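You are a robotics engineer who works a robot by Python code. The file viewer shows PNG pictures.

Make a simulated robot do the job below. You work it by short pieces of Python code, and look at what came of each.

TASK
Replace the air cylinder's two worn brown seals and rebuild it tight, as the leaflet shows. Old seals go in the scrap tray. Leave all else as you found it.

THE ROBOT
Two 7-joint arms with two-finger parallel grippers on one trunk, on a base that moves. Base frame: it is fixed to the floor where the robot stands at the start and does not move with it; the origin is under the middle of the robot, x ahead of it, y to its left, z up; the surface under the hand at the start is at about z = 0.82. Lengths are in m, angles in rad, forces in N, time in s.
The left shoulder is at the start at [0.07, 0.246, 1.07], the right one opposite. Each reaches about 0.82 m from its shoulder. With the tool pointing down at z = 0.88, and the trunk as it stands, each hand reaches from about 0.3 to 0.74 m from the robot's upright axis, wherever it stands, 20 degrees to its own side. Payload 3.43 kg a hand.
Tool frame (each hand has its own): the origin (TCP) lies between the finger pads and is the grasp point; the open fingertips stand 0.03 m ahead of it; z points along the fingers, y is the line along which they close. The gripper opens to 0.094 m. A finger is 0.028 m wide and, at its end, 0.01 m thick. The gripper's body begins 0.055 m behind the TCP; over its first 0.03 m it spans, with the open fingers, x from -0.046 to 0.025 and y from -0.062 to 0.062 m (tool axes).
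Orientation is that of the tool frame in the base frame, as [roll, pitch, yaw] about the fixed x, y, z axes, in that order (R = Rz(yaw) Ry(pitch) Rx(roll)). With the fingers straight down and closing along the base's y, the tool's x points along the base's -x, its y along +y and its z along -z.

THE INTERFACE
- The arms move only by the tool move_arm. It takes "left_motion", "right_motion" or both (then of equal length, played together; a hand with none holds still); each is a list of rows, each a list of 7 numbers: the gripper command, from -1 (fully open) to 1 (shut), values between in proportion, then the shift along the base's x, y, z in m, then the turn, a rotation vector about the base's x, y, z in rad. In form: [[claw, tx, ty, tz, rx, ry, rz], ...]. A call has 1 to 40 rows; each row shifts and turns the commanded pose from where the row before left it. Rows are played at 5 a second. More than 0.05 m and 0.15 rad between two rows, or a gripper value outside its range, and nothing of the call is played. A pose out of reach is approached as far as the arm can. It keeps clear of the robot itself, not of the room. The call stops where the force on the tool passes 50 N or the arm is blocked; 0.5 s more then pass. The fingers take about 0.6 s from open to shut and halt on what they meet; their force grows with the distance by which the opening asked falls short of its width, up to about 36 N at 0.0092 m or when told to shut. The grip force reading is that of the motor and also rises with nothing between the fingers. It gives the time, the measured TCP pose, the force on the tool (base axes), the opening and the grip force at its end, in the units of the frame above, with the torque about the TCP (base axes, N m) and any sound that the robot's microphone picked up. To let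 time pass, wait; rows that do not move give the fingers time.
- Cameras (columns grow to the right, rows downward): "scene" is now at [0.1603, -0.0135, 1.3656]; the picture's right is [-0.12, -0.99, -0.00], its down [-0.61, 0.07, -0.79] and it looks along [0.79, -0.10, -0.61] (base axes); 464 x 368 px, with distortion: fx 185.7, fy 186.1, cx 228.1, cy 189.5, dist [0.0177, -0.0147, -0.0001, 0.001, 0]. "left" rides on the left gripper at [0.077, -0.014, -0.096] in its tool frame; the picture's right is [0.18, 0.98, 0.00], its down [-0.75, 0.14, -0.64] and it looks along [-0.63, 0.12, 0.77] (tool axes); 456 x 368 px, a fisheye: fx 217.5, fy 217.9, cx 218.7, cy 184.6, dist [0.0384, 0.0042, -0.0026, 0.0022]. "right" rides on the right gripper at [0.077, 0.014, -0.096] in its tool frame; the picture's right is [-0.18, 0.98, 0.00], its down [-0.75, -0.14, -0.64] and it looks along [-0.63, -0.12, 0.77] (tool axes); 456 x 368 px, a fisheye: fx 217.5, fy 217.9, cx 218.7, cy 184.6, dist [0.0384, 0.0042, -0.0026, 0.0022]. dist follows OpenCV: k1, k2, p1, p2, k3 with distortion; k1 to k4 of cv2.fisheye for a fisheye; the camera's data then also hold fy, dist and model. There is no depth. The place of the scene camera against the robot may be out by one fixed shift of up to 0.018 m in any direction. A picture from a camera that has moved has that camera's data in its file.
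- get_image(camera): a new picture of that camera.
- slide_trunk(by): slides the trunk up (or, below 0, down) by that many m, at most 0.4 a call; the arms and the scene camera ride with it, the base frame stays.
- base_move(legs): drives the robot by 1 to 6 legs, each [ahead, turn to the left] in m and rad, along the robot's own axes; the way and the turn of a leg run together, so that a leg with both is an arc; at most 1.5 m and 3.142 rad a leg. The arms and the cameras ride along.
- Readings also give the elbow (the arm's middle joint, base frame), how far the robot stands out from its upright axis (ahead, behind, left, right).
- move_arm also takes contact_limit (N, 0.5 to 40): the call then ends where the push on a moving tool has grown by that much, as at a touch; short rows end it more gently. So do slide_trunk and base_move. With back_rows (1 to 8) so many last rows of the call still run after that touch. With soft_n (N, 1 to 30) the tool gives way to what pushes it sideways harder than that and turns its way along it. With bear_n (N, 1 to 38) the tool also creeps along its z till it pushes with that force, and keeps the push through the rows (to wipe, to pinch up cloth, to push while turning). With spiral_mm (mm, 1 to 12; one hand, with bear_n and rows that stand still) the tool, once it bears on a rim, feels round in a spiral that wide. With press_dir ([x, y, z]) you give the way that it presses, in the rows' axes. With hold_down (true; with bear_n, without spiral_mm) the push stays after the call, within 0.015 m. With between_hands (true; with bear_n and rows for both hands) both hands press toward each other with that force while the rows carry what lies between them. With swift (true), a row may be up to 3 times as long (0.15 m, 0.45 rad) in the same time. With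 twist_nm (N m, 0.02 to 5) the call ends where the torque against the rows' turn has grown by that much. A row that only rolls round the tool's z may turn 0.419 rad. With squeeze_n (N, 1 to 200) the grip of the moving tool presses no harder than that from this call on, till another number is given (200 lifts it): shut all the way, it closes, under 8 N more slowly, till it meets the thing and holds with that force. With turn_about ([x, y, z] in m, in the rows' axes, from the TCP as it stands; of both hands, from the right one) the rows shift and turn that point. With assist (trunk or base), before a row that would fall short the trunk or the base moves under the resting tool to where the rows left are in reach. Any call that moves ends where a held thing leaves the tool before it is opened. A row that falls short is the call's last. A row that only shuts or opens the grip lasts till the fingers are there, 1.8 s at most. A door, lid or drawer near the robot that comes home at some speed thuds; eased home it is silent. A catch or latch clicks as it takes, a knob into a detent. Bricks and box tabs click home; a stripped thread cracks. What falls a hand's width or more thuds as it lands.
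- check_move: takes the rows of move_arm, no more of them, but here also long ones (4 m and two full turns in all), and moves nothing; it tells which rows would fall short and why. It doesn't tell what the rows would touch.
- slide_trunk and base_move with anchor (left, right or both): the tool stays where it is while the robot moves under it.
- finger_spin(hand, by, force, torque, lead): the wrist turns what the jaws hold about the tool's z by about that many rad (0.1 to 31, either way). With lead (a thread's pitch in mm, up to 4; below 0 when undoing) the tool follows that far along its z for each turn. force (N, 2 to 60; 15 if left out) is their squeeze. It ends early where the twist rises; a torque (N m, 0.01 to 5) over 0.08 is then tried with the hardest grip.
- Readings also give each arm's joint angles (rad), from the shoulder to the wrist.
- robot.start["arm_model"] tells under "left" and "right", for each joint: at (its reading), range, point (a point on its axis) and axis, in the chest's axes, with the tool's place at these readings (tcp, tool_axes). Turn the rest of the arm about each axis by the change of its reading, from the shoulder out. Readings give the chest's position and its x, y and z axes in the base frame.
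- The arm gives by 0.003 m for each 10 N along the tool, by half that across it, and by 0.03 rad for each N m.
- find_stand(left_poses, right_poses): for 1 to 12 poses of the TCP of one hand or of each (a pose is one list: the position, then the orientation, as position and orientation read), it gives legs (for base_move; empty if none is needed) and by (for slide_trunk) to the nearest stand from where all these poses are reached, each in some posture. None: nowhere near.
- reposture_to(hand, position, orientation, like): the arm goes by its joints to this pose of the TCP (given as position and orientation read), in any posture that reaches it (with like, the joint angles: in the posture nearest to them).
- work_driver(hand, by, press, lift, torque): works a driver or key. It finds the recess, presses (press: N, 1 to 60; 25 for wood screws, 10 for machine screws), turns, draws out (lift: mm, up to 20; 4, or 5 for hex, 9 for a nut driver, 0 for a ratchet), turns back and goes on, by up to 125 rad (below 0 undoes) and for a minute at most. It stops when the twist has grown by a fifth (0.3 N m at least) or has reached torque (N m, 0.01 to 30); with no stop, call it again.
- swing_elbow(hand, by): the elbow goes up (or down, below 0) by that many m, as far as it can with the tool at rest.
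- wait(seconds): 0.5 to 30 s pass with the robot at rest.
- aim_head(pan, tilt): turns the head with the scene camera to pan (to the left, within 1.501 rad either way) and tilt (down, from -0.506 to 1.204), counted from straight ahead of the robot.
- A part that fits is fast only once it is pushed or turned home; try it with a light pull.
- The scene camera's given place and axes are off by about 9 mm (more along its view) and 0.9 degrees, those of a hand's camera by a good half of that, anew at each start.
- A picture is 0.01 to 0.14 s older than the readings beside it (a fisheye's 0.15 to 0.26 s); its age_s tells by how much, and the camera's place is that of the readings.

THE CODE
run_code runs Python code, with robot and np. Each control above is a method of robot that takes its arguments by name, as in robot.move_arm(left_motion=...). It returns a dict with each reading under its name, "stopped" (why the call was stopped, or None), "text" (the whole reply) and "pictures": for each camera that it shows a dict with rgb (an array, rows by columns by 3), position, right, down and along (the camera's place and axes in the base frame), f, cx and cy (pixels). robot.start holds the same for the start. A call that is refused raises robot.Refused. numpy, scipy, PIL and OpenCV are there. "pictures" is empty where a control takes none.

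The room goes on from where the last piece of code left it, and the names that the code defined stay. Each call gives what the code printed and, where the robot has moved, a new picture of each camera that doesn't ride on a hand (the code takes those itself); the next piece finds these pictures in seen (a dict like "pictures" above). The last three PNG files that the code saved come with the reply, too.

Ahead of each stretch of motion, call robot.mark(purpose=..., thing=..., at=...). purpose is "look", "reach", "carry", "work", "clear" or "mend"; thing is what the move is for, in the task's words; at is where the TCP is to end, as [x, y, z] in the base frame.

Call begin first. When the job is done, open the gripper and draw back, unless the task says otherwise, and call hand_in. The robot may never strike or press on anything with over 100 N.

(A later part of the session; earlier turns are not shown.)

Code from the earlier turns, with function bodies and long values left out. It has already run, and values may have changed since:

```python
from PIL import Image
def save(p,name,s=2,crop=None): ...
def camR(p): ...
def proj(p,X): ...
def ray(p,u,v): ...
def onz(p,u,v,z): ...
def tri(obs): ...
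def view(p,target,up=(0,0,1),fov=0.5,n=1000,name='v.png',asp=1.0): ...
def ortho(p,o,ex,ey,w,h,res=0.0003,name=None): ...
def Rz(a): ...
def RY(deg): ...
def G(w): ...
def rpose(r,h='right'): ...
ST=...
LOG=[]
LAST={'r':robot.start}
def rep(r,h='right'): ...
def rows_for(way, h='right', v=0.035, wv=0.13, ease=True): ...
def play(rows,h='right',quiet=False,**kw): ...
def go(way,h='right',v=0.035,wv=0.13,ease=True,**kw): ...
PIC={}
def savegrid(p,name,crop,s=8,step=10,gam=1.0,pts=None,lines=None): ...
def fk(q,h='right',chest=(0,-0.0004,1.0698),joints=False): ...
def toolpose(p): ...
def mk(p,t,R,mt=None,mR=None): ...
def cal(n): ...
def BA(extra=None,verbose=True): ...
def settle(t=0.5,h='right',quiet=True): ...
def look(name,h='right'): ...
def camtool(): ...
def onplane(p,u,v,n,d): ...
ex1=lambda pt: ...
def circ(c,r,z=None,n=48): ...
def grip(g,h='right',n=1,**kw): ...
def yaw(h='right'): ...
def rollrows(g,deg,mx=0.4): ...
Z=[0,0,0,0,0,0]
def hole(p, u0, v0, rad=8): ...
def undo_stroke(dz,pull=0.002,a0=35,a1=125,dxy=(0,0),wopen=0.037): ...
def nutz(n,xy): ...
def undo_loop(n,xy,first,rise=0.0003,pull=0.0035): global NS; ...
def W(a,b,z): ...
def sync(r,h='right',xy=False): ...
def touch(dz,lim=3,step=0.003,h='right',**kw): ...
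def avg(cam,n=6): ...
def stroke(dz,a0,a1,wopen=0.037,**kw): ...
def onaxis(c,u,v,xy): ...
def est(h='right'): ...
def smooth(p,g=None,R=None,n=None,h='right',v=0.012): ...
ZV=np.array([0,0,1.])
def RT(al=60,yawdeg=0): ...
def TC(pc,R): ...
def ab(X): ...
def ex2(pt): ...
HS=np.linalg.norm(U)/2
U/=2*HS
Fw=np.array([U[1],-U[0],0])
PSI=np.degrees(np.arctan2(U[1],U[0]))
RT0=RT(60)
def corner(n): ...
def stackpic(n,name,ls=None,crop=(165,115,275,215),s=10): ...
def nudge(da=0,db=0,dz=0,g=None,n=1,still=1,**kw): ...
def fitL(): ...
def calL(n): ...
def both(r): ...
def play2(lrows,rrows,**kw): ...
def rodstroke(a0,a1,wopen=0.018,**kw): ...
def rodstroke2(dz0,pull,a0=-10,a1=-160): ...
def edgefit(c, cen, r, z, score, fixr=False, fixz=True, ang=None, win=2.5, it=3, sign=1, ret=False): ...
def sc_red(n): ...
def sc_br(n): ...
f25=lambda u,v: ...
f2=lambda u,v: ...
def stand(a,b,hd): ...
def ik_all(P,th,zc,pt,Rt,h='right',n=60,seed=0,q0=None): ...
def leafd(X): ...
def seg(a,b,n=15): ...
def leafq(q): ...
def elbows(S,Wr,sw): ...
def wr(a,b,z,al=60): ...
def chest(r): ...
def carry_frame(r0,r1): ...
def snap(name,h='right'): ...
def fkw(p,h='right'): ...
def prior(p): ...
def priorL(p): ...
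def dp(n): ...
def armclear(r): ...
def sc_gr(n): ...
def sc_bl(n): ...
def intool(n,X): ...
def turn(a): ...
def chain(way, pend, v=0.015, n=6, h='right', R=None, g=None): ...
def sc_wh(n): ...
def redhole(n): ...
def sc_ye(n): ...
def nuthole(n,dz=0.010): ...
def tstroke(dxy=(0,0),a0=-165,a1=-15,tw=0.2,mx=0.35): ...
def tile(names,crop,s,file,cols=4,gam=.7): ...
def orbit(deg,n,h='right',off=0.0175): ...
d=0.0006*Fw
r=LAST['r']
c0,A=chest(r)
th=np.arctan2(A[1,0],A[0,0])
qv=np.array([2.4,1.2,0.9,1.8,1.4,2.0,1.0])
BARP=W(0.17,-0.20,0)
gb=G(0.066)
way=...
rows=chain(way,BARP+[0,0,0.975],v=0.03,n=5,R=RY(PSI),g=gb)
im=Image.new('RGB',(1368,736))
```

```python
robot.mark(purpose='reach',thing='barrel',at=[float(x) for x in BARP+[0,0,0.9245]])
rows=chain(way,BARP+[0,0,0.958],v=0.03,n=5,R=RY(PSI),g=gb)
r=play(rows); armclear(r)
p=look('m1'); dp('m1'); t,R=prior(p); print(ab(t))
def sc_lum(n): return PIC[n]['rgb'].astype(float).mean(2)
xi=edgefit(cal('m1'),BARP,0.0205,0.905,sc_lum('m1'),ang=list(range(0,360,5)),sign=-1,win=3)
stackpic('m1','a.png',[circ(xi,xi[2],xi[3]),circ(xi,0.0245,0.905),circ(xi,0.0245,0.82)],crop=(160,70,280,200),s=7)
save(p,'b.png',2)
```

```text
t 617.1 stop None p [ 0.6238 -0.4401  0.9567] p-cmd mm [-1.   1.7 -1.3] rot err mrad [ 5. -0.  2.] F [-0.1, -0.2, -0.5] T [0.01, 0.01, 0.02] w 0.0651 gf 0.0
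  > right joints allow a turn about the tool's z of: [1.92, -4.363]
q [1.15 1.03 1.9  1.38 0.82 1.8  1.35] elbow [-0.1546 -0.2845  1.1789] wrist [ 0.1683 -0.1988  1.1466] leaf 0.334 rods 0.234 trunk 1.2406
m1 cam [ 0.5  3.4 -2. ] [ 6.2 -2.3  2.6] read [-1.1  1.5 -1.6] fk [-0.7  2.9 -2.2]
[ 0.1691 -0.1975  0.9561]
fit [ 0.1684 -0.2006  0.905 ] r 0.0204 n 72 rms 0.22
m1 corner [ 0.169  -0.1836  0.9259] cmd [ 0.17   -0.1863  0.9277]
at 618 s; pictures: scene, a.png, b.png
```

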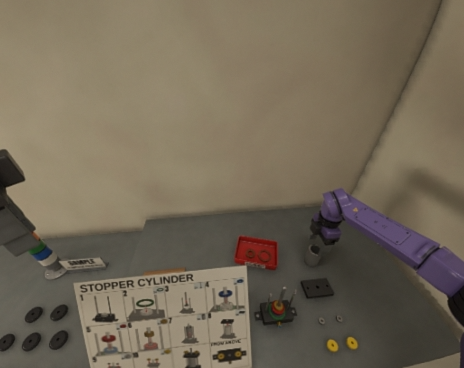

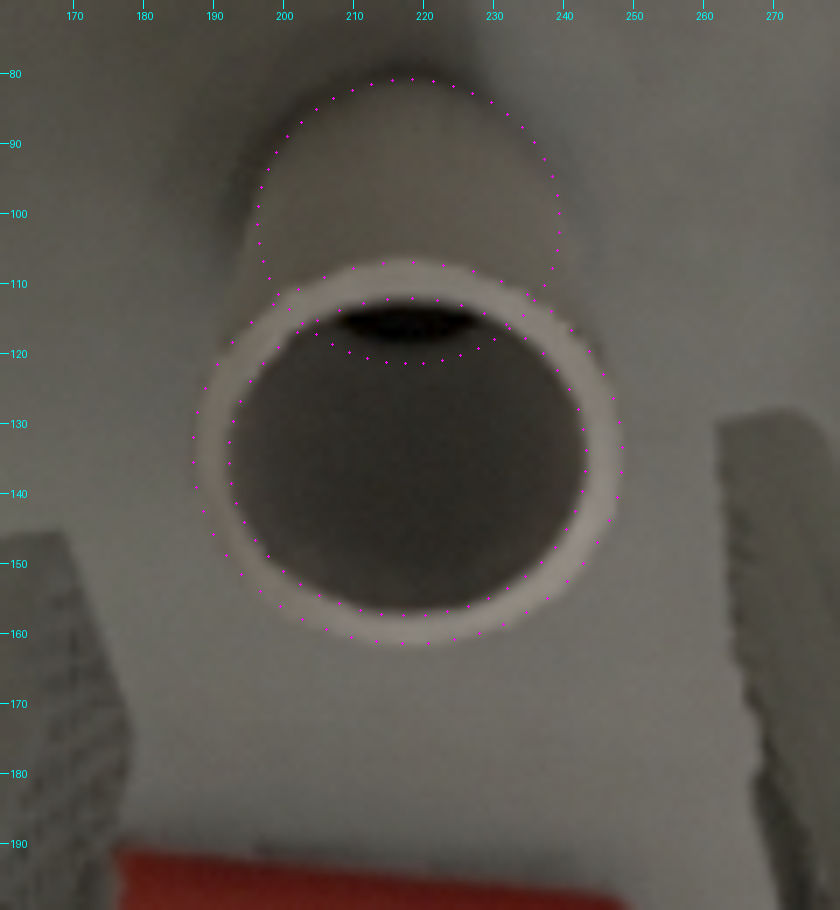

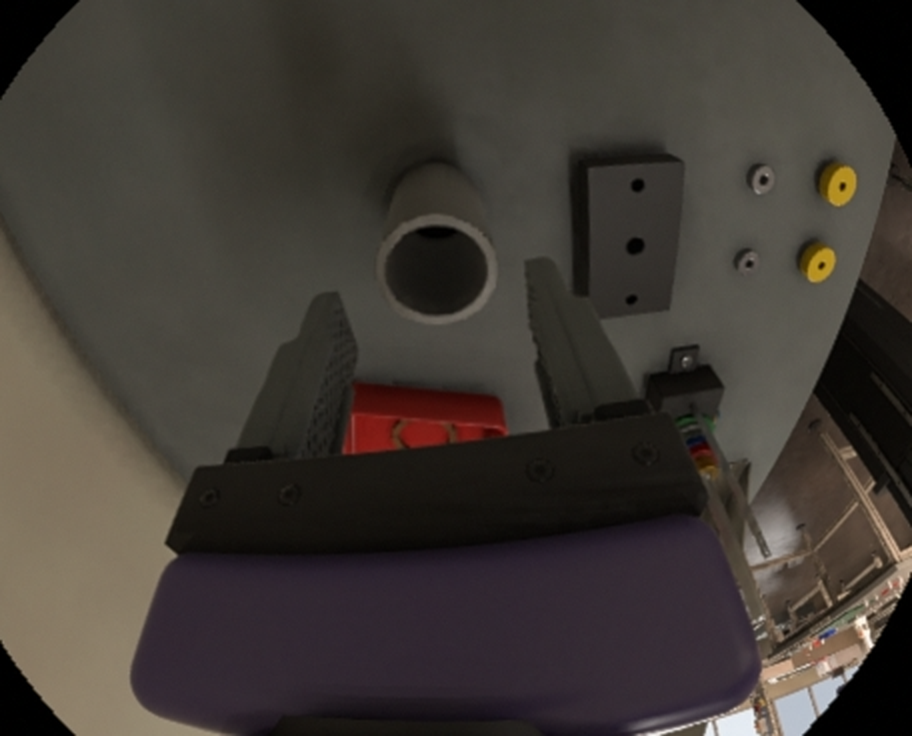

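```python
tgt=ST['right']['p']-0.0005*Fw-0.0024*U-0.0325*ZV
r=play(smooth(tgt,g=G(0.06),n=7)+[[G(0.06)]+Z])
p=look('m2'); dp('m2'); t,R=prior(p); print(ab(t))
xi=edgefit(cal('m2'),W(0.1684,-0.2006,0),0.0205,0.905,sc_lum('m2'),ang=list(range(0,360,5)),sign=-1,win=3)
print('barrel - tcp',np.round((ab([xi[0],xi[1],xi[3]])-ab(t))*1e3,1))
```

```text
t 619.5 stop None p [ 0.6248 -0.4419  0.922 ] p-cmd mm [ 0.9  2.1 -3.5] rot err mrad [7. 0. 1.] F [-1.1, -0.6, 0.4] T [0.02, 0.03, 0.0] w 0.06 gf 0.0
  > right joints allow a turn about the tool's z of: [1.92, -4.363]
m2 cam [ 1.6  1.4 -1.7] [ 6.9 -3.5  1.7] read [ 1.1  2.2 -3.4] fk [ 0.   2.7 -2.7]
[ 0.17   -0.2002  0.9229]
fit [ 0.169  -0.2002  0.905 ] r 0.0203 n 61 rms 0.26
barrel - tcp [ -1.    0.  -17.9]
at 620 s; pictures: scene
```

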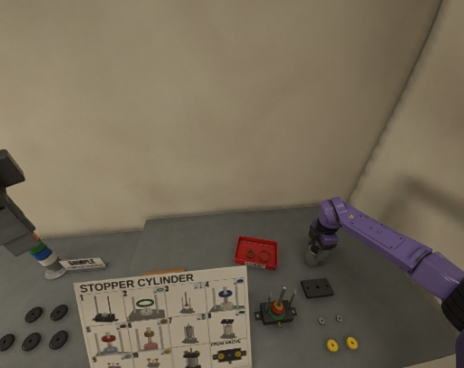

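```python
d=-0.0008*Fw+0.0014*ZV
r=play([[G(0.056),*map(float,d),0,0,0],[G(0.054)]+Z,[1]+Z,[1]+Z],squeeze_n=30)
p=look('m3'); dp('m3'); t,R=prior(p); print(ab(t),LAST['r']['right_mean force'])
xi=edgefit(cal('m3'),W(0.169,-0.2002,0),0.0205,0.905,sc_lum('m3'),ang=list(range(0,360,5)),sign=-1,win=3)
BT=R.T@(np.array([xi[0],xi[1],0.905])-t); BB=R.T@(np.array([xi[0],xi[1],0.82])-t); print('top,bottom in tool',BT*1e3,BB*1e3)
robot.mark(purpose='carry',thing='barrel',at=[float(x) for x in W(0,0.001,0.959)])
p0=ST['right']['p']
way=[(p0+[0,0,0.03],None,1),(W(0.12,-0.14,1.08),None,1),(W(0.05,-0.06,1.137),None,1),(W(0.012,-0.012,1.14),None,1)]
rows=chain(way,W(0,-0.001,1.128),v=0.028,n=6); print(len(rows))
ck=robot.check_move(right_motion=rows+[[1,0,0,-0.17,0,0,0]])['text']; print(ck)
if ck.startswith('every'):
    r=play(rows); armclear(r)
    p=look('m4'); dp('m4'); t,R=prior(p); print('tcp',ab(t),'top',ab(t+R@BT),'bottom',ab(t+R@BB))
    PC=W(-0.0005,0.001,0)
    stackpic('m4','a.png',[circ(t+R@BT,0.0205),circ(t+R@BB,0.0245),circ(t+R@BB,0.0205),circ(PC,0.005,1.008),circ(W(0,-HS+0.001,0),0.003,0.98),circ(PC,0.0262,0.8535)],crop=(160,45,280,195),s=7)
    save(p,'b.png',2)
```

```text
t 621.3 stop None p [ 0.625  -0.4417  0.9235] p-cmd mm [ 1.9  2.2 -3.4] rot err mrad [7. 0. 1.] F [0.5, -0.6, 0.4] T [-0.01, -0.02, -0.02] w 0.0492 gf 29.0
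  > right joints allow a turn about the tool's z of: [1.92, -4.363]
m3 cam [ 0.5  3.3 -1.9] [ 7.4 -0.6  1.6] read [ 1.9  2.2 -3.4] fk [-0.1  2.4 -2.2]
[ 0.1689 -0.1997  0.9244] [-0.38, -0.14, -0.03]
fit [ 0.1686 -0.2003  0.905 ] r 0.0203 n 54 rms 0.33
top,bottom in tool [ 0.80637161  0.33187635 19.37743592] [  1.41505987   0.23461872 104.37520083]
18
every row is in reach
t 625.7 stop None p [ 0.4952 -0.2114  1.1265] p-cmd mm [ 0.1  3.1 -1.5] rot err mrad [ 2. -1.  2.] F [-0.4, 0.0, -0.9] T [-0.02, -0.01, 0.03] w 0.0492 gf 28.9
  > right joints allow a turn about the tool's z of: [1.396, -5.061]
q [1.39 1.05 2.   2.22 0.81 2.33 1.9 ] elbow [-0.1478 -0.2862  1.2248] wrist [-1.1000e-03  1.4000e-03  1.3169e+00] leaf 0.115 rods 0.119 trunk 1.243
m4 cam [ 0.7  3.4 -0.8] [ 4.9 -1.7  3.3] read [ 0.3  3.  -1.5] fk [ 0.6  4.  -0.9]
tcp [-1.0000e-04  2.5000e-03  1.1269e+00] top [-4.0000e-04  1.8000e-03  1.1075e+00] bottom [-3.0000e-04  1.5000e-03  1.0225e+00]
m4 corner [-1.0000e-04  1.6300e-02  1.0967e+00] cmd [0.     0.0127 1.0977]
at 626 s; pictures: scene, a.png, b.png
```

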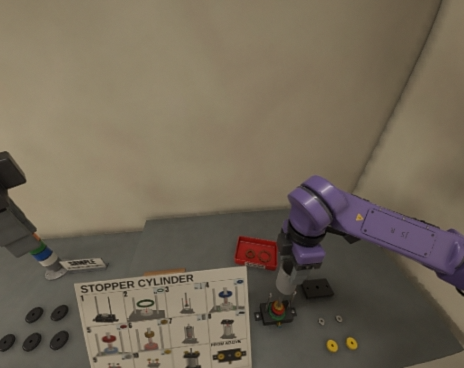

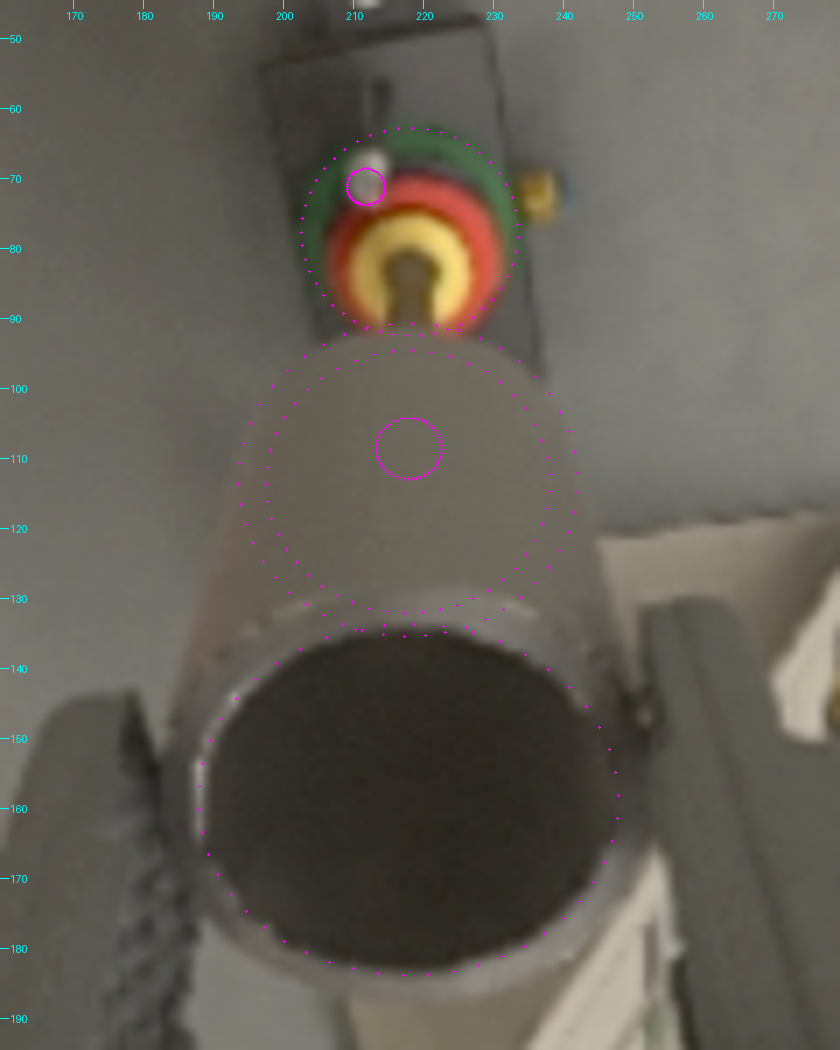

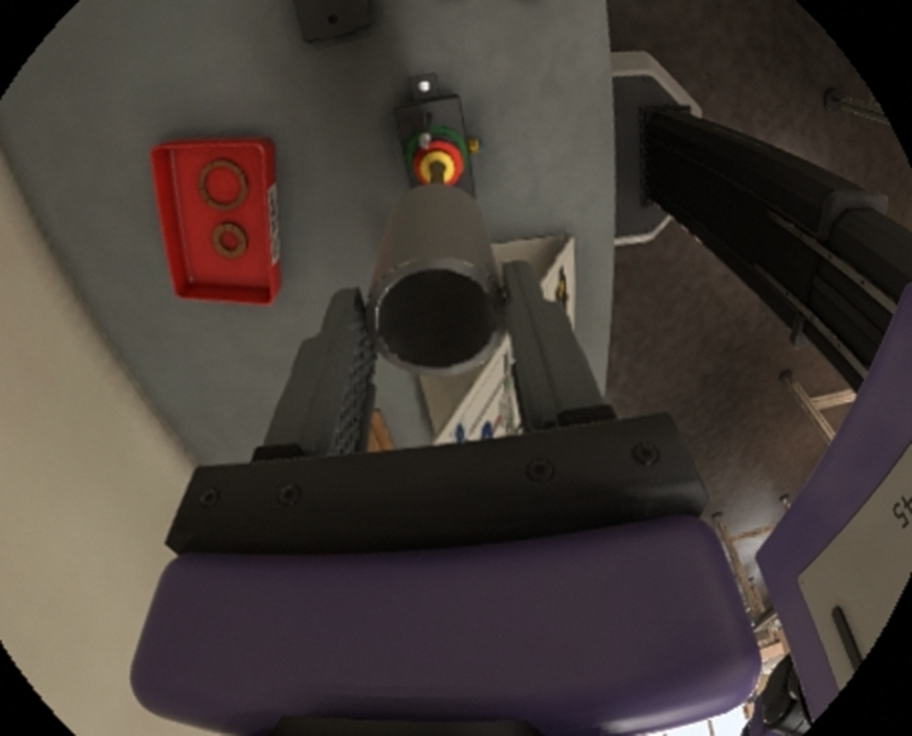

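```python
tgt=ST['right']['p']-0.0004*U; tgt[2]=0.9935
r=play(chain([],tgt,v=0.02,n=6)); armclear(r)
p=look('m5'); dp('m5'); t,R=prior(p); print('tcp',ab(t),'top',ab(t+R@BT),'bottom',ab(t+R@BB))
stackpic('m5','a.png',[circ(t+R@BT,0.0205),circ(t+R@BB,0.0245),circ(PC,0.005,1.008),circ(W(0,-HS+0.001,0),0.003,0.98),circ(PC,0.0262,0.8535),circ(PC,0.0193,0.880)],crop=(160,65,280,215),s=7)
save(p,'b.png',2)
```

```text
t 628.8 stop None p [ 0.4952 -0.213   0.9924] p-cmd mm [ 0.2  1.8 -1.1] rot err mrad [ 2. -1.  2.] F [0.0, 0.0, -1.6] T [-0.02, 0.0, 0.01] w 0.0492 gf 28.5
  > right joints allow a turn about the tool's z of: [1.571, -5.236]
q [1.08 1.07 1.9  2.23 0.67 1.98 2.06] elbow [-0.1674 -0.2905  1.1714] wrist [-1.2000e-03  1.1000e-03  1.1822e+00] leaf 0.103 rods 0.003 trunk 1.2397
m5 cam [ 0.3  2.5 -1.5] [ 2.7 -0.2  1.8] read [ 0.5  1.8 -1.5] fk [ 0.7  3.8 -1.5]
tcp [-1.00e-04  1.40e-03  9.92e-01] top [-4.000e-04  6.000e-04  9.726e-01] bottom [-3.000e-04  3.000e-04  8.876e-01]
m5 corner [-1.000e-04  1.520e-02  9.617e-01] cmd [0.     0.0123 0.9632]
at 629 s; pictures: scene, a.png, b.png
```

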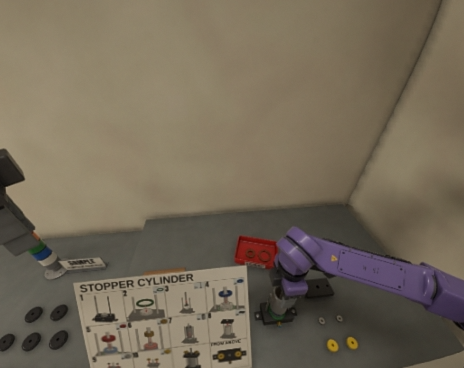

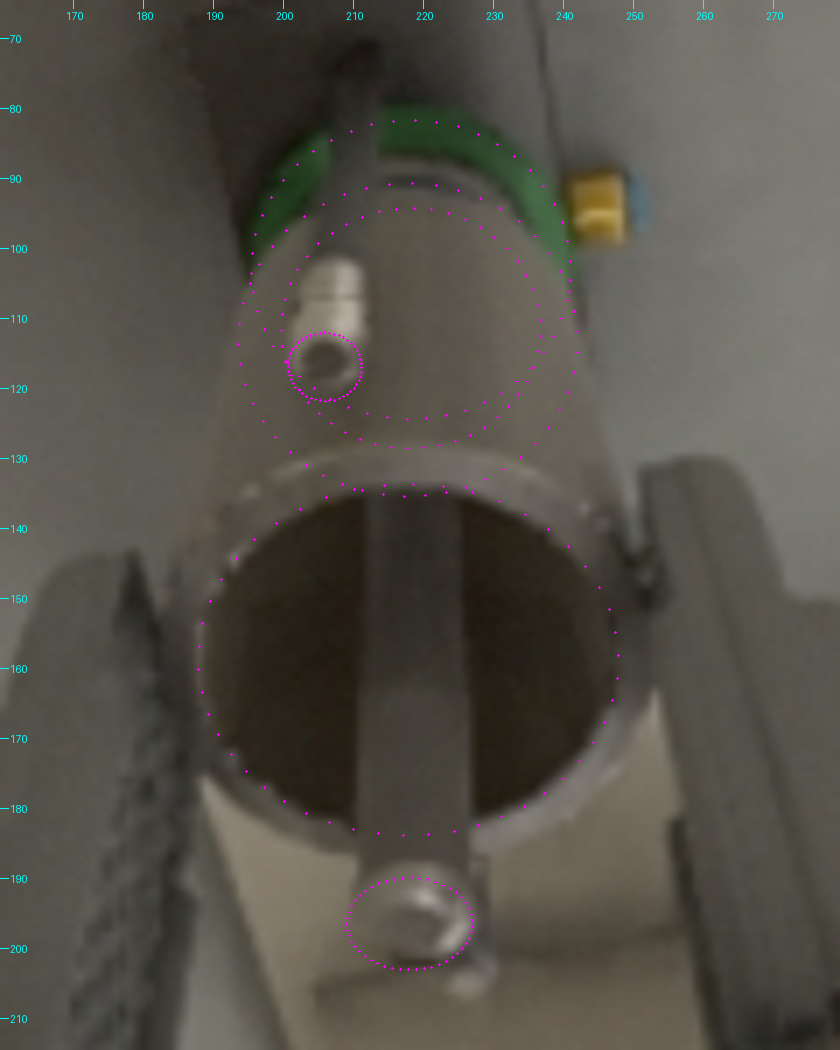

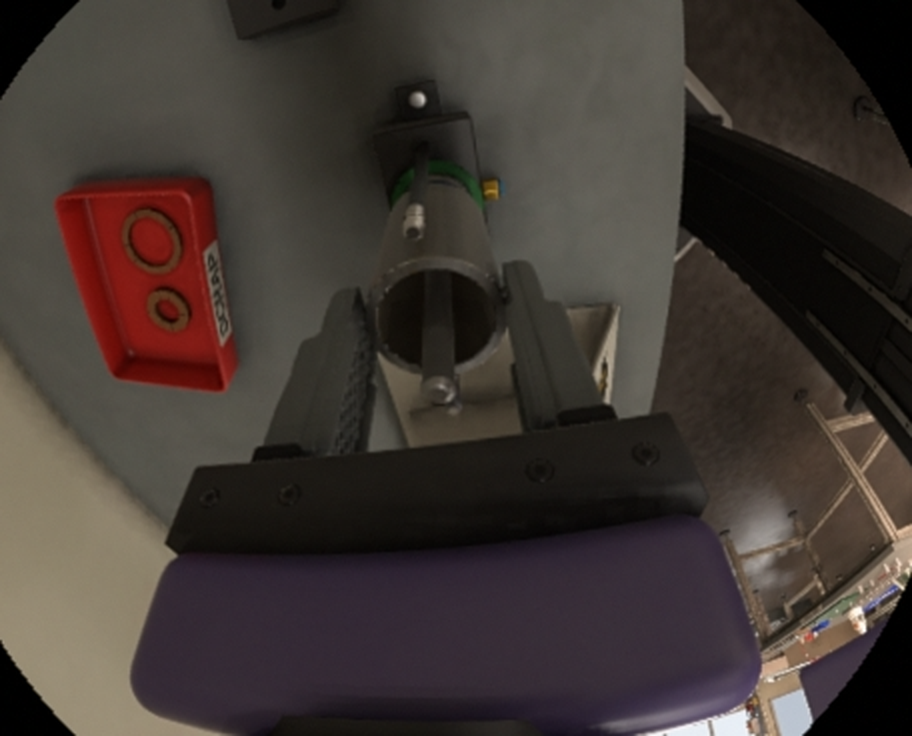

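```python
c=cal('m5'); a=PIC['m5']['rgb'].astype(float)
for v in range(76,97): print(v,np.round(a[v,216:222].mean(0)))
for nm,R_,z in [('oring bot',0.0262,0.8495),('oring top',0.0262,0.8545),('oring in',0.021,0.8545),('spigot',0.020,0.8545),('flange bot',0.0195,0.8587),('seal bot',0.0197,0.864),('seal top',0.0197,0.874),('red top',0.0193,0.880)]:
    print(nm,np.round(proj(c,W(-0.0005,0.001-R_,z))[0],1))
print('barrel',np.round(proj(c,t+R@BB-0.0245*U)[0],1))
a=PIC['m1']['rgb'].astype(float); print([(v,round(a[v,216:221].mean())) for v in range(76,86)], proj(cal('m1'),W(0.1684,-0.2006-0.0245,0.82)))
```

```text
76 [19. 18. 16.]
77 [18. 17. 15.]
78 [15. 15. 12.]
79 [13. 16. 10.]
80 [16. 25. 14.]
81 [16. 32. 15.]
82 [16. 34. 15.]
83 [15. 34. 14.]
84 [15. 33. 14.]
85 [16. 31. 14.]
86 [16. 24. 11.]
87 [25. 27. 17.]
88 [41. 40. 32.]
89 [44. 42. 35.]
90 [29. 28. 25.]
91 [31. 31. 27.]
92 [49. 47. 41.]
93 [52. 49. 41.]
94 [53. 49. 39.]
95 [55. 50. 40.]
96 [57. 52. 42.]
oring bot [214.   81.2]
oring top [213.9  82.3]
oring in [214.8  86.7]
spigot [215.   87.5]
flange bot [215.   88.9]
seal bot [214.9  90. ]
seal top [214.8  92.6]
red top [214.8  94.6]
barrel [213.3  91.1]
[(76, 28), (77, 27), (78, 23), (79, 19), (80, 18), (81, 25), (82, 33), (83, 37), (84, 40), (85, 42)] [[213.92695273  81.24443952]]
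at 629 s; pictures: none, as the robot has not moved
```

```python
d=-0.0004*Fw
rows=[[1,float(d[0]),float(d[1]),-0.003,0,0,0]]+[[1,0,0,-0.003,0,0,0]]*9+[[1,0,0,-0.0015,0,0,0]]*5
r=play(rows,contact_limit=4)
if r['stopped']: sync(r)
p=look('m6'); dp('m6'); t,R=prior(p); print('tcp',ab(t),'top',ab(t+R@BT),'bottom',ab(t+R@BB),LAST['r']['right_mean force'])
stackpic('m6','a.png',[circ(t+R@BT,0.0205),circ(t+R@BB,0.0245),circ(W(0,-HS+0.001,0),0.003,0.98)],crop=(160,65,280,215),s=7)
save(p,'b.png',2)
```

```text
t 630.6 stop stopped in row 4 (right hand): the force on the tool changed by as much as was asked; the commanded pose now lies on the row's line, as far along as the tool got p [ 0.4952 -0.2123  0.9866] p-cmd mm [ 0.5  2.5 30.6] rot err mrad [4. 1. 2.] F [0.2, -0.6, -0.3] T [-0.02, 0.03, 0.0] w 0.0492 gf 28.6
  > right joints allow a turn about the tool's z of: [1.571, -5.236]
  > stopped in row 4 (right hand): the force on the tool changed by as much as was asked; the commanded pose now lies on the row's line, as far along as the tool got
m6 cam [ 2.2  2.4 -0.2] [ 3.7 -1.4  1.8] read [0.2 2.6 0.1] fk [0.9 3.5 0.1]
tcp [2.000e-04 1.600e-03 9.866e-01] top [-1.000e-04  9.000e-04  9.672e-01] bottom [0.000e+00 5.000e-04 8.822e-01] [-0.1, 0.03, -1.3]
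m6 corner [2.000e-04 1.540e-02 9.564e-01] cmd [-4.000e-04  1.230e-02  9.563e-01]
at 631 s; pictures: scene, a.png, b.png
```

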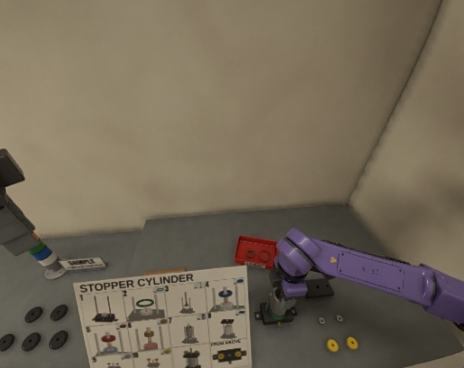

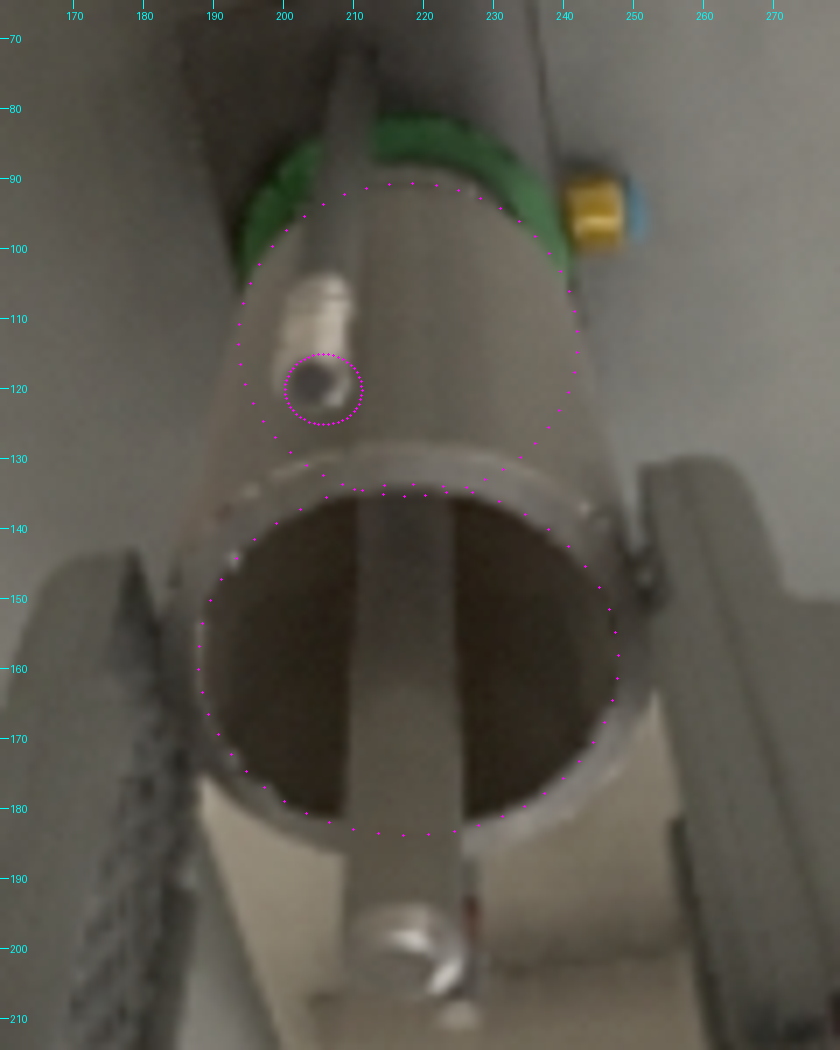

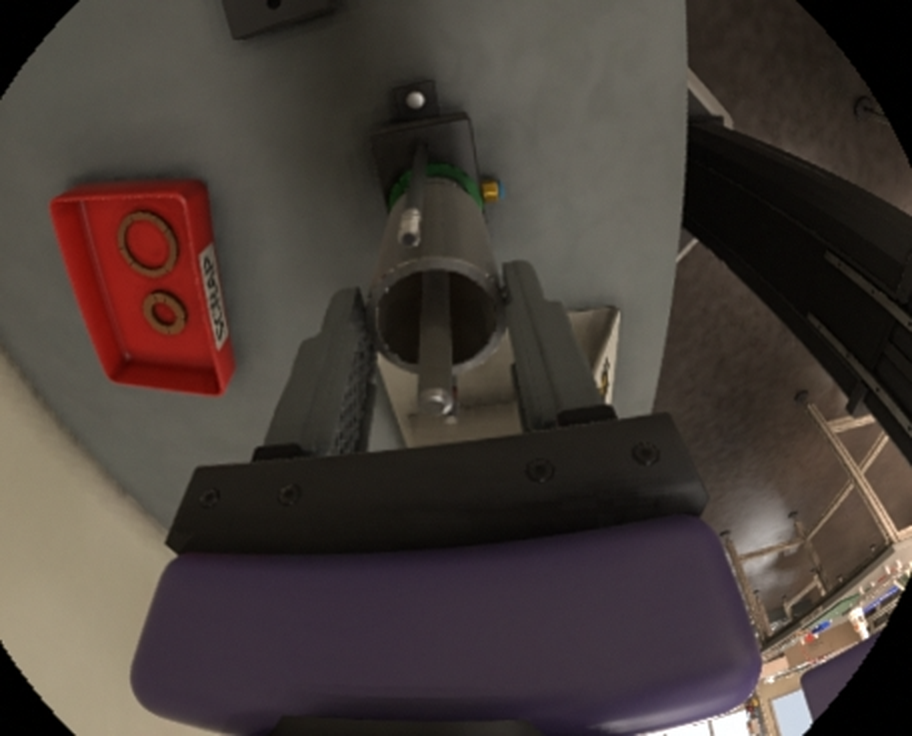

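```python
def sc_r2(n): a=PIC[n]['rgb'].astype(float); return a[...,0]-a[...,1]
def sc_y2(n): a=PIC[n]['rgb'].astype(float); return a[...,1]-a[...,2]
def sc_g2(n): a=PIC[n]['rgb'].astype(float); return a[...,1]-(a[...,0]+a[...,2])/2
for n,angs in (('k11',list(range(20,190,5))),('m4',list(range(70,125,5))+list(range(175,300,5)))):
    c=cal(n); print(n)
    xr=edgefit(c,W(-0.001,0.001,0),0.0193,0.880,sc_r2(n),ang=angs,fixr=True)
    xn=edgefit(c,W(-0.001,0.001,0),0.013,0.893,sc_y2(n),ang=angs,fixr=True)
for n,angs in (('k11',list(range(70,200,5))),('m4',list(range(70,125,5))+list(range(170,300,5))),('m5',list(range(100,140,5))+list(range(175,260,5))),('m6',list(range(100,140,5))+list(range(175,260,5)))):
    print(n,end=' '); xg=edgefit(cal(n),W(0,0,0),0.0266,0.852,sc_g2(n),ang=angs,fixr=True)
# rod axis from its two sides
def rodaxis(n,rows_):
    a=PIC[n]['rgb'].astype(float).mean(2); out=[]
    for v in rows_:
        pr=a[v-1:v+2].mean(0); g=np.gradient(pr); us=np.arange(len(pr))
        L=slice(205,215); Rr=slice(221,231); wl=np.clip(g[L],0,None)**2; wr_=np.clip(-g[Rr],0,None)**2
        out.append(((us[L]*wl).sum()/wl.sum()+(us[Rr]*wr_).sum()/wr_.sum())/2)
    return np.round(out,2)
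for n in ('m5','m6','bar0'): print(n,rodaxis(n,[142,150,160,170,176]))
im=Image.new('RGB',(1500,750))
for i,n in enumerate(['m4','k11']):
    cr=(195,58,245,108) if n=='m4' else (190,143,262,215)
    im.paste(Image.fromarray((255*(PIC[n]['rgb']/255.)**.6).astype('uint8')).crop(cr).resize((750,750),Image.BICUBIC),(750*i,0))
im.save('a.png')
```

```text
k11
fit [-0.0017  0.0018  0.88  ] r 0.0193 n 33 rms 0.27
fit [-0.001  0.001  0.893] r 0.013 n 34 rms 0.26
m4
fit [-0.0013  0.0017  0.88  ] r 0.0193 n 36 rms 0.16
fit [-7.00e-04  1.10e-03  8.93e-01] r 0.013 n 36 rms 0.13
k11 fit [-1.30e-03  5.00e-04  8.52e-01] r 0.0266 n 23 rms 0.38
m4 fit [-5.00e-04  1.10e-03  8.52e-01] r 0.0266 n 35 rms 0.35
m5 fit [-6.00e-04 -1.00e-04  8.52e-01] r 0.0266 n 23 rms 0.4
m6 fit [ 8.00e-04 -4.00e-04  8.52e-01] r 0.0266 n 24 rms 0.37
m5 [218.55 218.63 218.62 218.73 218.7 ]
m6 [217.47 217.33 217.08 217.36 217.34]
bar0 [216.3  218.79 219.29 219.25 219.23]
at 631 s; pictures: a.png
```

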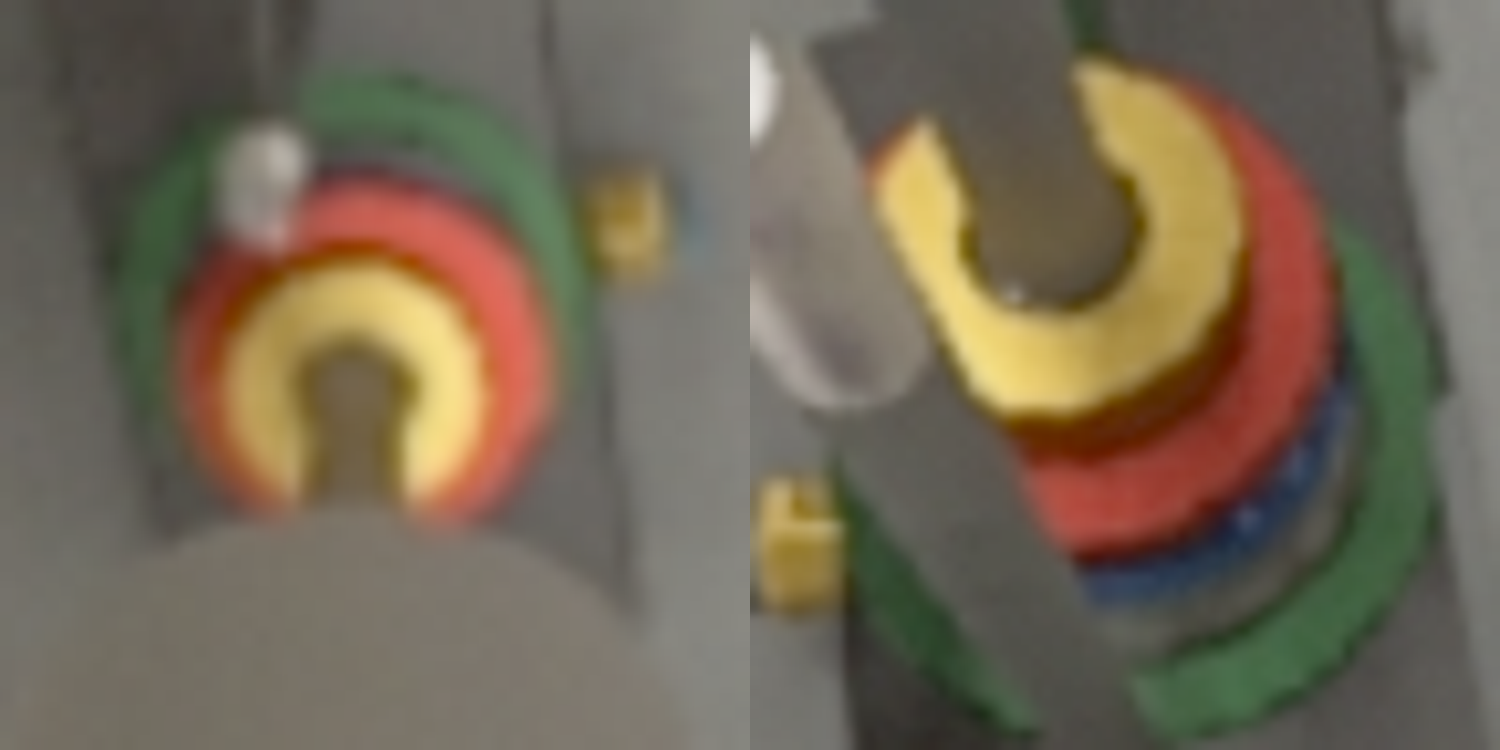

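```python
d=-0.0003*U
r=play([[1,float(d[0]),float(d[1]),-0.001,0,0,0]]+[[1,0,0,-0.001,0,0,0]]*3+[[1]+Z]*3)
def wrench(n=3):
    T=[];F=[]
    for i in range(n):
        r=settle(0.5); T.append(r['right_wrist_torque']); F.append(r['right_mean force'])
    T=np.mean(T,0); F=np.mean(F,0); print('F ab',np.round([F@Fw,F@U,F[2]],2),'T ab',np.round([T@Fw,T@U,T[2]],3)); return F,T
print(r['right_mean force'])
F,T=wrench(1 if r['right_mean force'][2]<0 else 3)
p=snap('m7'); dp('m7'); t,R=prior(p); print('tcp',ab(t),'top',ab(t+R@BT),'bottom',ab(t+R@BB)); print(rodaxis('m7',[142,150,160,170,176]))
xg=edgefit(cal('m7'),W(0,0,0),0.0266,0.852,sc_g2('m7'),ang=list(range(100,140,5))+list(range(175,260,5)),fixr=True)
stackpic('m7','a.png',[circ(t+R@BT,0.0205),circ(t+R@BB,0.0245),circ(W(0,-HS+0.001,0),0.003,0.98)],crop=(160,65,280,215),s=7)
```

```text
t 632.6 stop None p [ 0.4949 -0.2119  0.9863] p-cmd mm [0.3 3.2 3.7] rot err mrad [3. 3. 2.] F [-0.1, 0.3, 7.6] T [-0.11, 0.15, 0.02] w 0.0492 gf 28.2
  > right joints allow a turn about the tool's z of: [1.571, -5.236]
[0.02, -0.5, 7.18]
F ab [-0.05 -0.39  7.09] T ab [-0.092  0.162  0.003]
m7 cam [0.8 4.9 3.9] [2.7 1.1 2.6] read [0.3 3.2 3.8] fk [1.4 3.6 4.2]
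tcp [-3.000e-04  2.300e-03  9.866e-01] top [-7.000e-04  1.500e-03  9.672e-01] bottom [-8.000e-04  1.000e-03  8.822e-01]
[218.86 219.06 219.35 220.02 220.03]
fit [-1.00e-04  3.00e-04  8.52e-01] r 0.0266 n 23 rms 0.3
m7 corner [-4.000e-04  1.600e-02  9.563e-01] cmd [-4.000e-04  1.200e-02  9.523e-01]
at 634 s; pictures: scene, a.png
```

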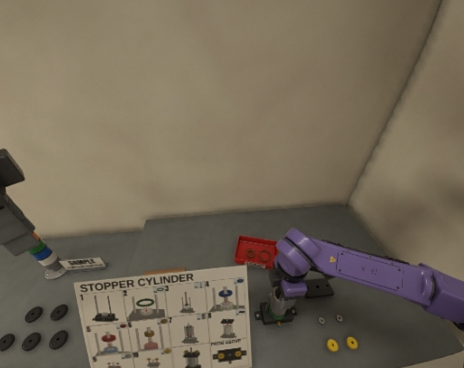

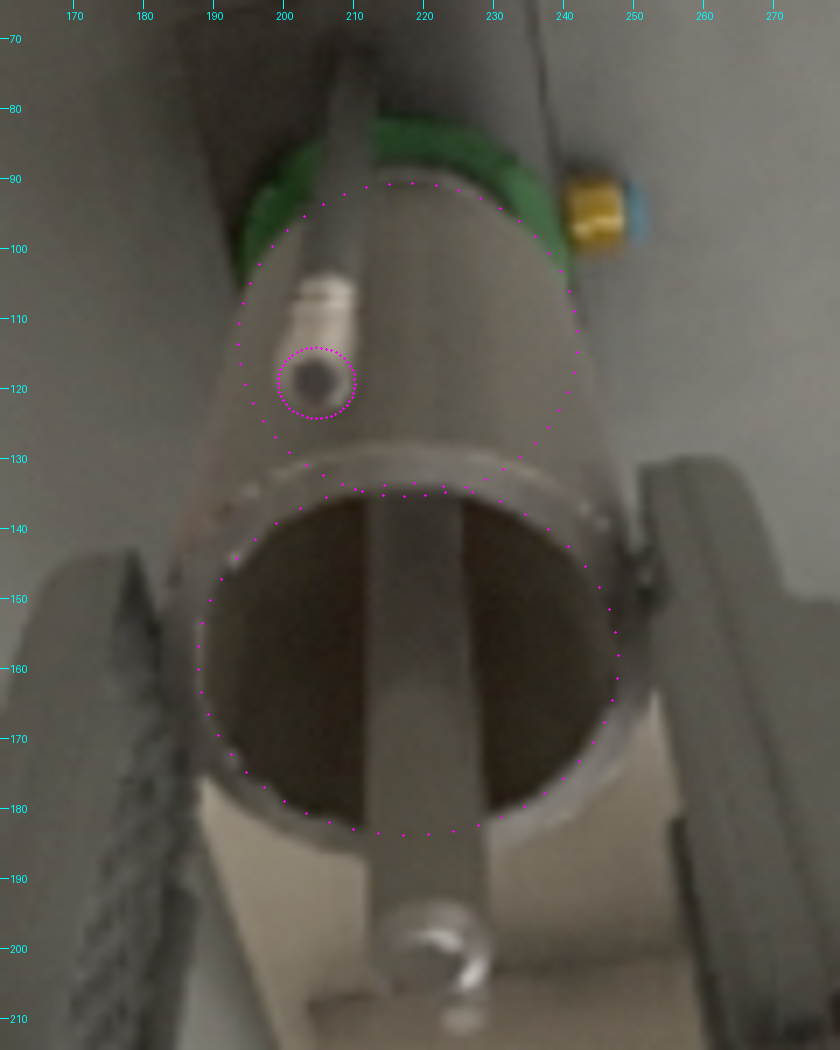

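```python
d=-0.0013*Fw-0.0006*U
r=play([[1,0,0,0.003,0,0,0],[1,float(d[0]),float(d[1]),0.0005,0,0,0],[1]+Z]+[[1,0,0,-0.001,0,0,0]]*3+[[1]+Z]*3)
print(r['right_mean force'])
F,T=wrench(1 if r['right_mean force'][2]<0 else 3)
p=snap('m8'); dp('m8'); t,R=prior(p); print('tcp',ab(t),'top',ab(t+R@BT),'bottom',ab(t+R@BB)); print(rodaxis('m8',[142,150,160,170,176]))
xg=edgefit(cal('m8'),W(0,0,0),0.0266,0.852,sc_g2('m8'),ang=list(range(100,140,5))+list(range(175,260,5)),fixr=True)
stackpic('m8','a.png',[circ(t+R@BT,0.0205),circ(t+R@BB,0.0245),circ(W(0,-HS+0.001,0),0.003,0.98)],crop=(160,65,280,215),s=7)
```

```text
t 636.0 stop None p [ 0.4939 -0.2121  0.9827] p-cmd mm [ 0.7  3.3 -0.4] rot err mrad [3. 1. 1.] F [-1.0, 0.1, -1.9] T [-0.02, 0.01, 0.05] w 0.0492 gf 28.7
  > right joints allow a turn about the tool's z of: [1.571, -5.236]
[-0.29, -0.26, -1.44]
F ab [-0.14  0.06 -1.02] T ab [ 0.    0.   -0.01]
m8 cam [0.1 3.8 0.5] [ 3.9 -2.4  2.3] read [ 0.7  3.4 -0.4] fk [1.  4.3 0.8]
tcp [-0.0018  0.0016  0.9834] top [-2.20e-03  8.00e-04  9.64e-01] bottom [-2.00e-03  5.00e-04  8.79e-01]
[216.45 216.24 216.19 216.26 216.25]
fit [-5.00e-04  6.00e-04  8.52e-01] r 0.0266 n 23 rms 0.37
m8 corner [-0.0019  0.0154  0.9531] cmd [-0.0017  0.0114  0.9528]
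at 637 s; pictures: scene, a.png
```

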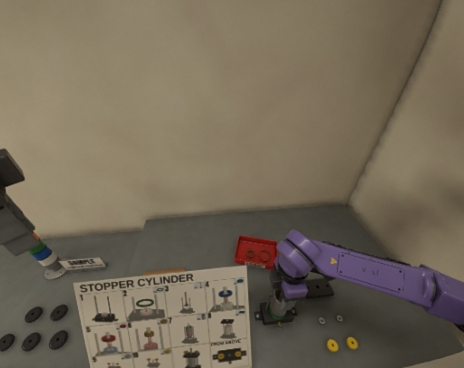

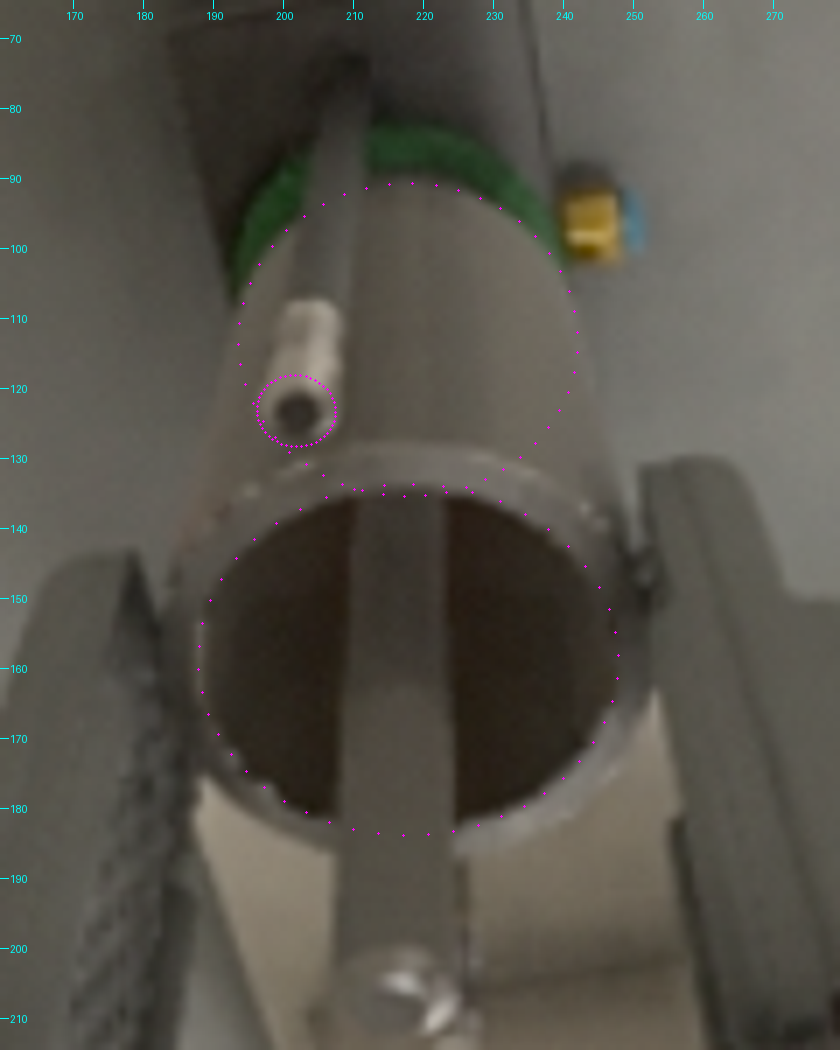

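```python
d=0.0006*Fw-0.0002*U
rows=[[1,float(d[0]),float(d[1]),-0.0005,0,0,0]]+[[1,0,0,-0.002,0,0,0]]*4+[[1,float(0.0004*Fw[0]),float(0.0004*Fw[1]),-0.002,0,0,0]]+[[1,0,0,-0.002,0,0,0]]*10
r=play(rows,contact_limit=4)
if r['stopped']: sync(r)
def barlook(n):
    p=look(n); dp(n); t,R=prior(p); print('tcp',ab(t),'top',ab(t+R@BT),'bottom',ab(t+R@BB),LAST['r']['right_mean force'],LAST['r']['right_wrist_torque']); print(rodaxis(n,[142,150,160,170,176]))
    stackpic(n,'a.png',[circ(t+R@BT,0.0205),circ(t+R@BB,0.0245),circ(W(0,-HS+0.001,0),0.003,0.98)],crop=(160,65,280,235),s=6)
barlook('m9')
```

```text
t 640.1 stop stopped in row 15 (right hand): the force on the tool changed by as much as was asked; the commanded pose now lies on the row's line, as far along as the tool got p [ 0.4944 -0.2135  0.9604] p-cmd mm [0.2 2.3 7.8] rot err mrad [3. 2. 1.] F [0.9, -0.1, -1.5] T [-0.01, -0.01, 0.01] w 0.0492 gf 28.5
  > right joints allow a turn about the tool's z of: [1.396, -5.411]
  > stopped in row 15 (right hand): the force on the tool changed by as much as was asked; the commanded pose now lies on the row's line, as far along as the tool got
m9 cam [ 1.2  2.6 -0.6] [ 3.4 -2.3  4.9] read [ 0.2  2.3 -0.2] fk [ 2.   3.8 -0.1]
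tcp [-1.000e-04  6.000e-04  9.601e-01] top [-4.000e-04 -2.000e-04  9.407e-01] bottom [-3.000e-04 -4.000e-04  8.557e-01] [0.28, 0.09, -1.22] [-0.01, -0.03, 0.0]
[215.23 217.6  217.9  217.64 217.54]
m9 corner [-1.000e-04  1.440e-02  9.299e-01] cmd [-7.000e-04  1.120e-02  9.301e-01]
at 641 s; pictures: scene, a.png
```

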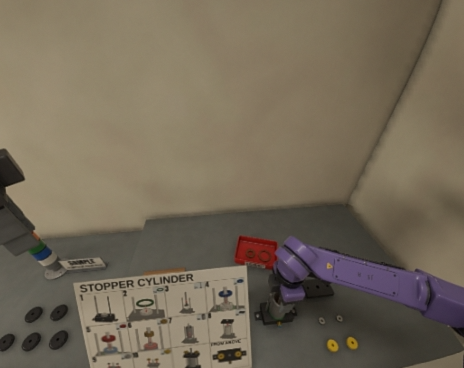

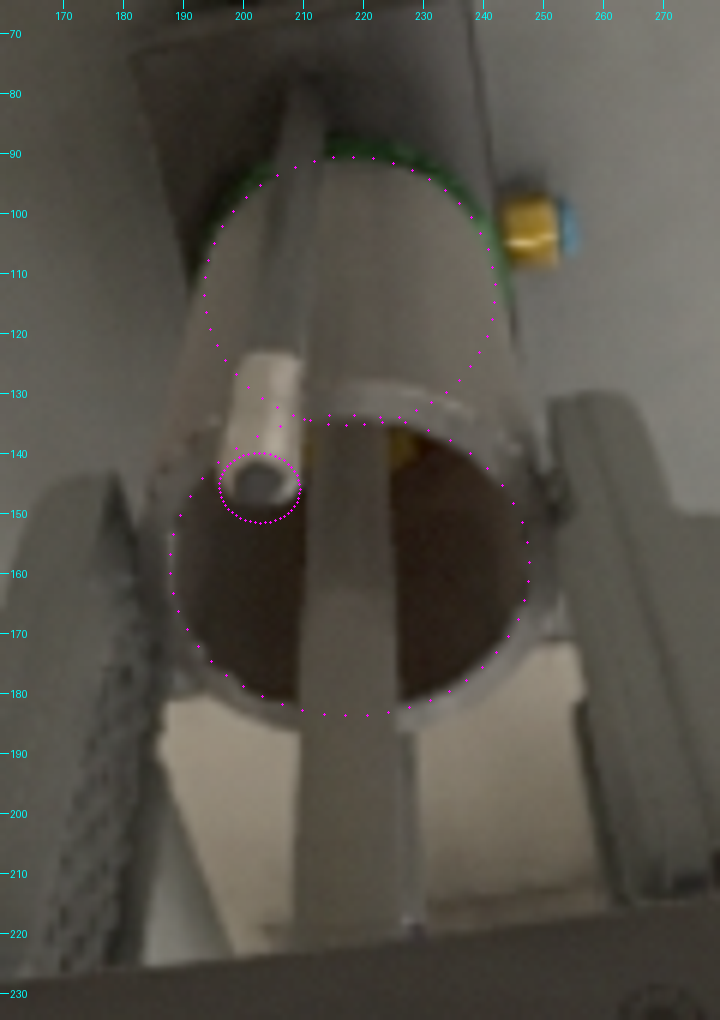

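```python
robot.mark(purpose='work',thing='barrel (press home)',at=[float(x) for x in ST['right']['p']-[0,0,0.001]])
r=play([[1,0,0,-0.001,0,0,0]]*3+[[1]+Z]*3); print(r['right_mean force'])
barlook('m10')
```

```text
t 641.9 stop None p [ 0.494  -0.2132  0.9602] p-cmd mm [-0.2  2.6  2.8] rot err mrad [ 2. -3.  1.] F [0.3, -1.1, 3.8] T [-0.04, -0.01, 0.03] w 0.0492 gf 28.5
  > right joints allow a turn about the tool's z of: [1.396, -5.411]
[0.52, -0.87, 5.02]
m10 cam [1.5 2.  2.6] [ 3.1 -4.2  1.3] read [-0.2  2.6  2.8] fk [1.4 4.1 2.8]
tcp [-3.000e-04  5.000e-04  9.602e-01] top [-6.000e-04 -2.000e-04  9.408e-01] bottom [-2.000e-04 -5.000e-04  8.558e-01] [0.14, -1.28, 5.06] [-0.08, 0.03, 0.01]
[218.38 217.45 217.03 217.3  217.31]
m10 corner [-3.000e-04  1.430e-02  9.299e-01] cmd [-7.000e-04  1.120e-02  9.271e-01]
at 642 s; pictures: scene, a.png
```

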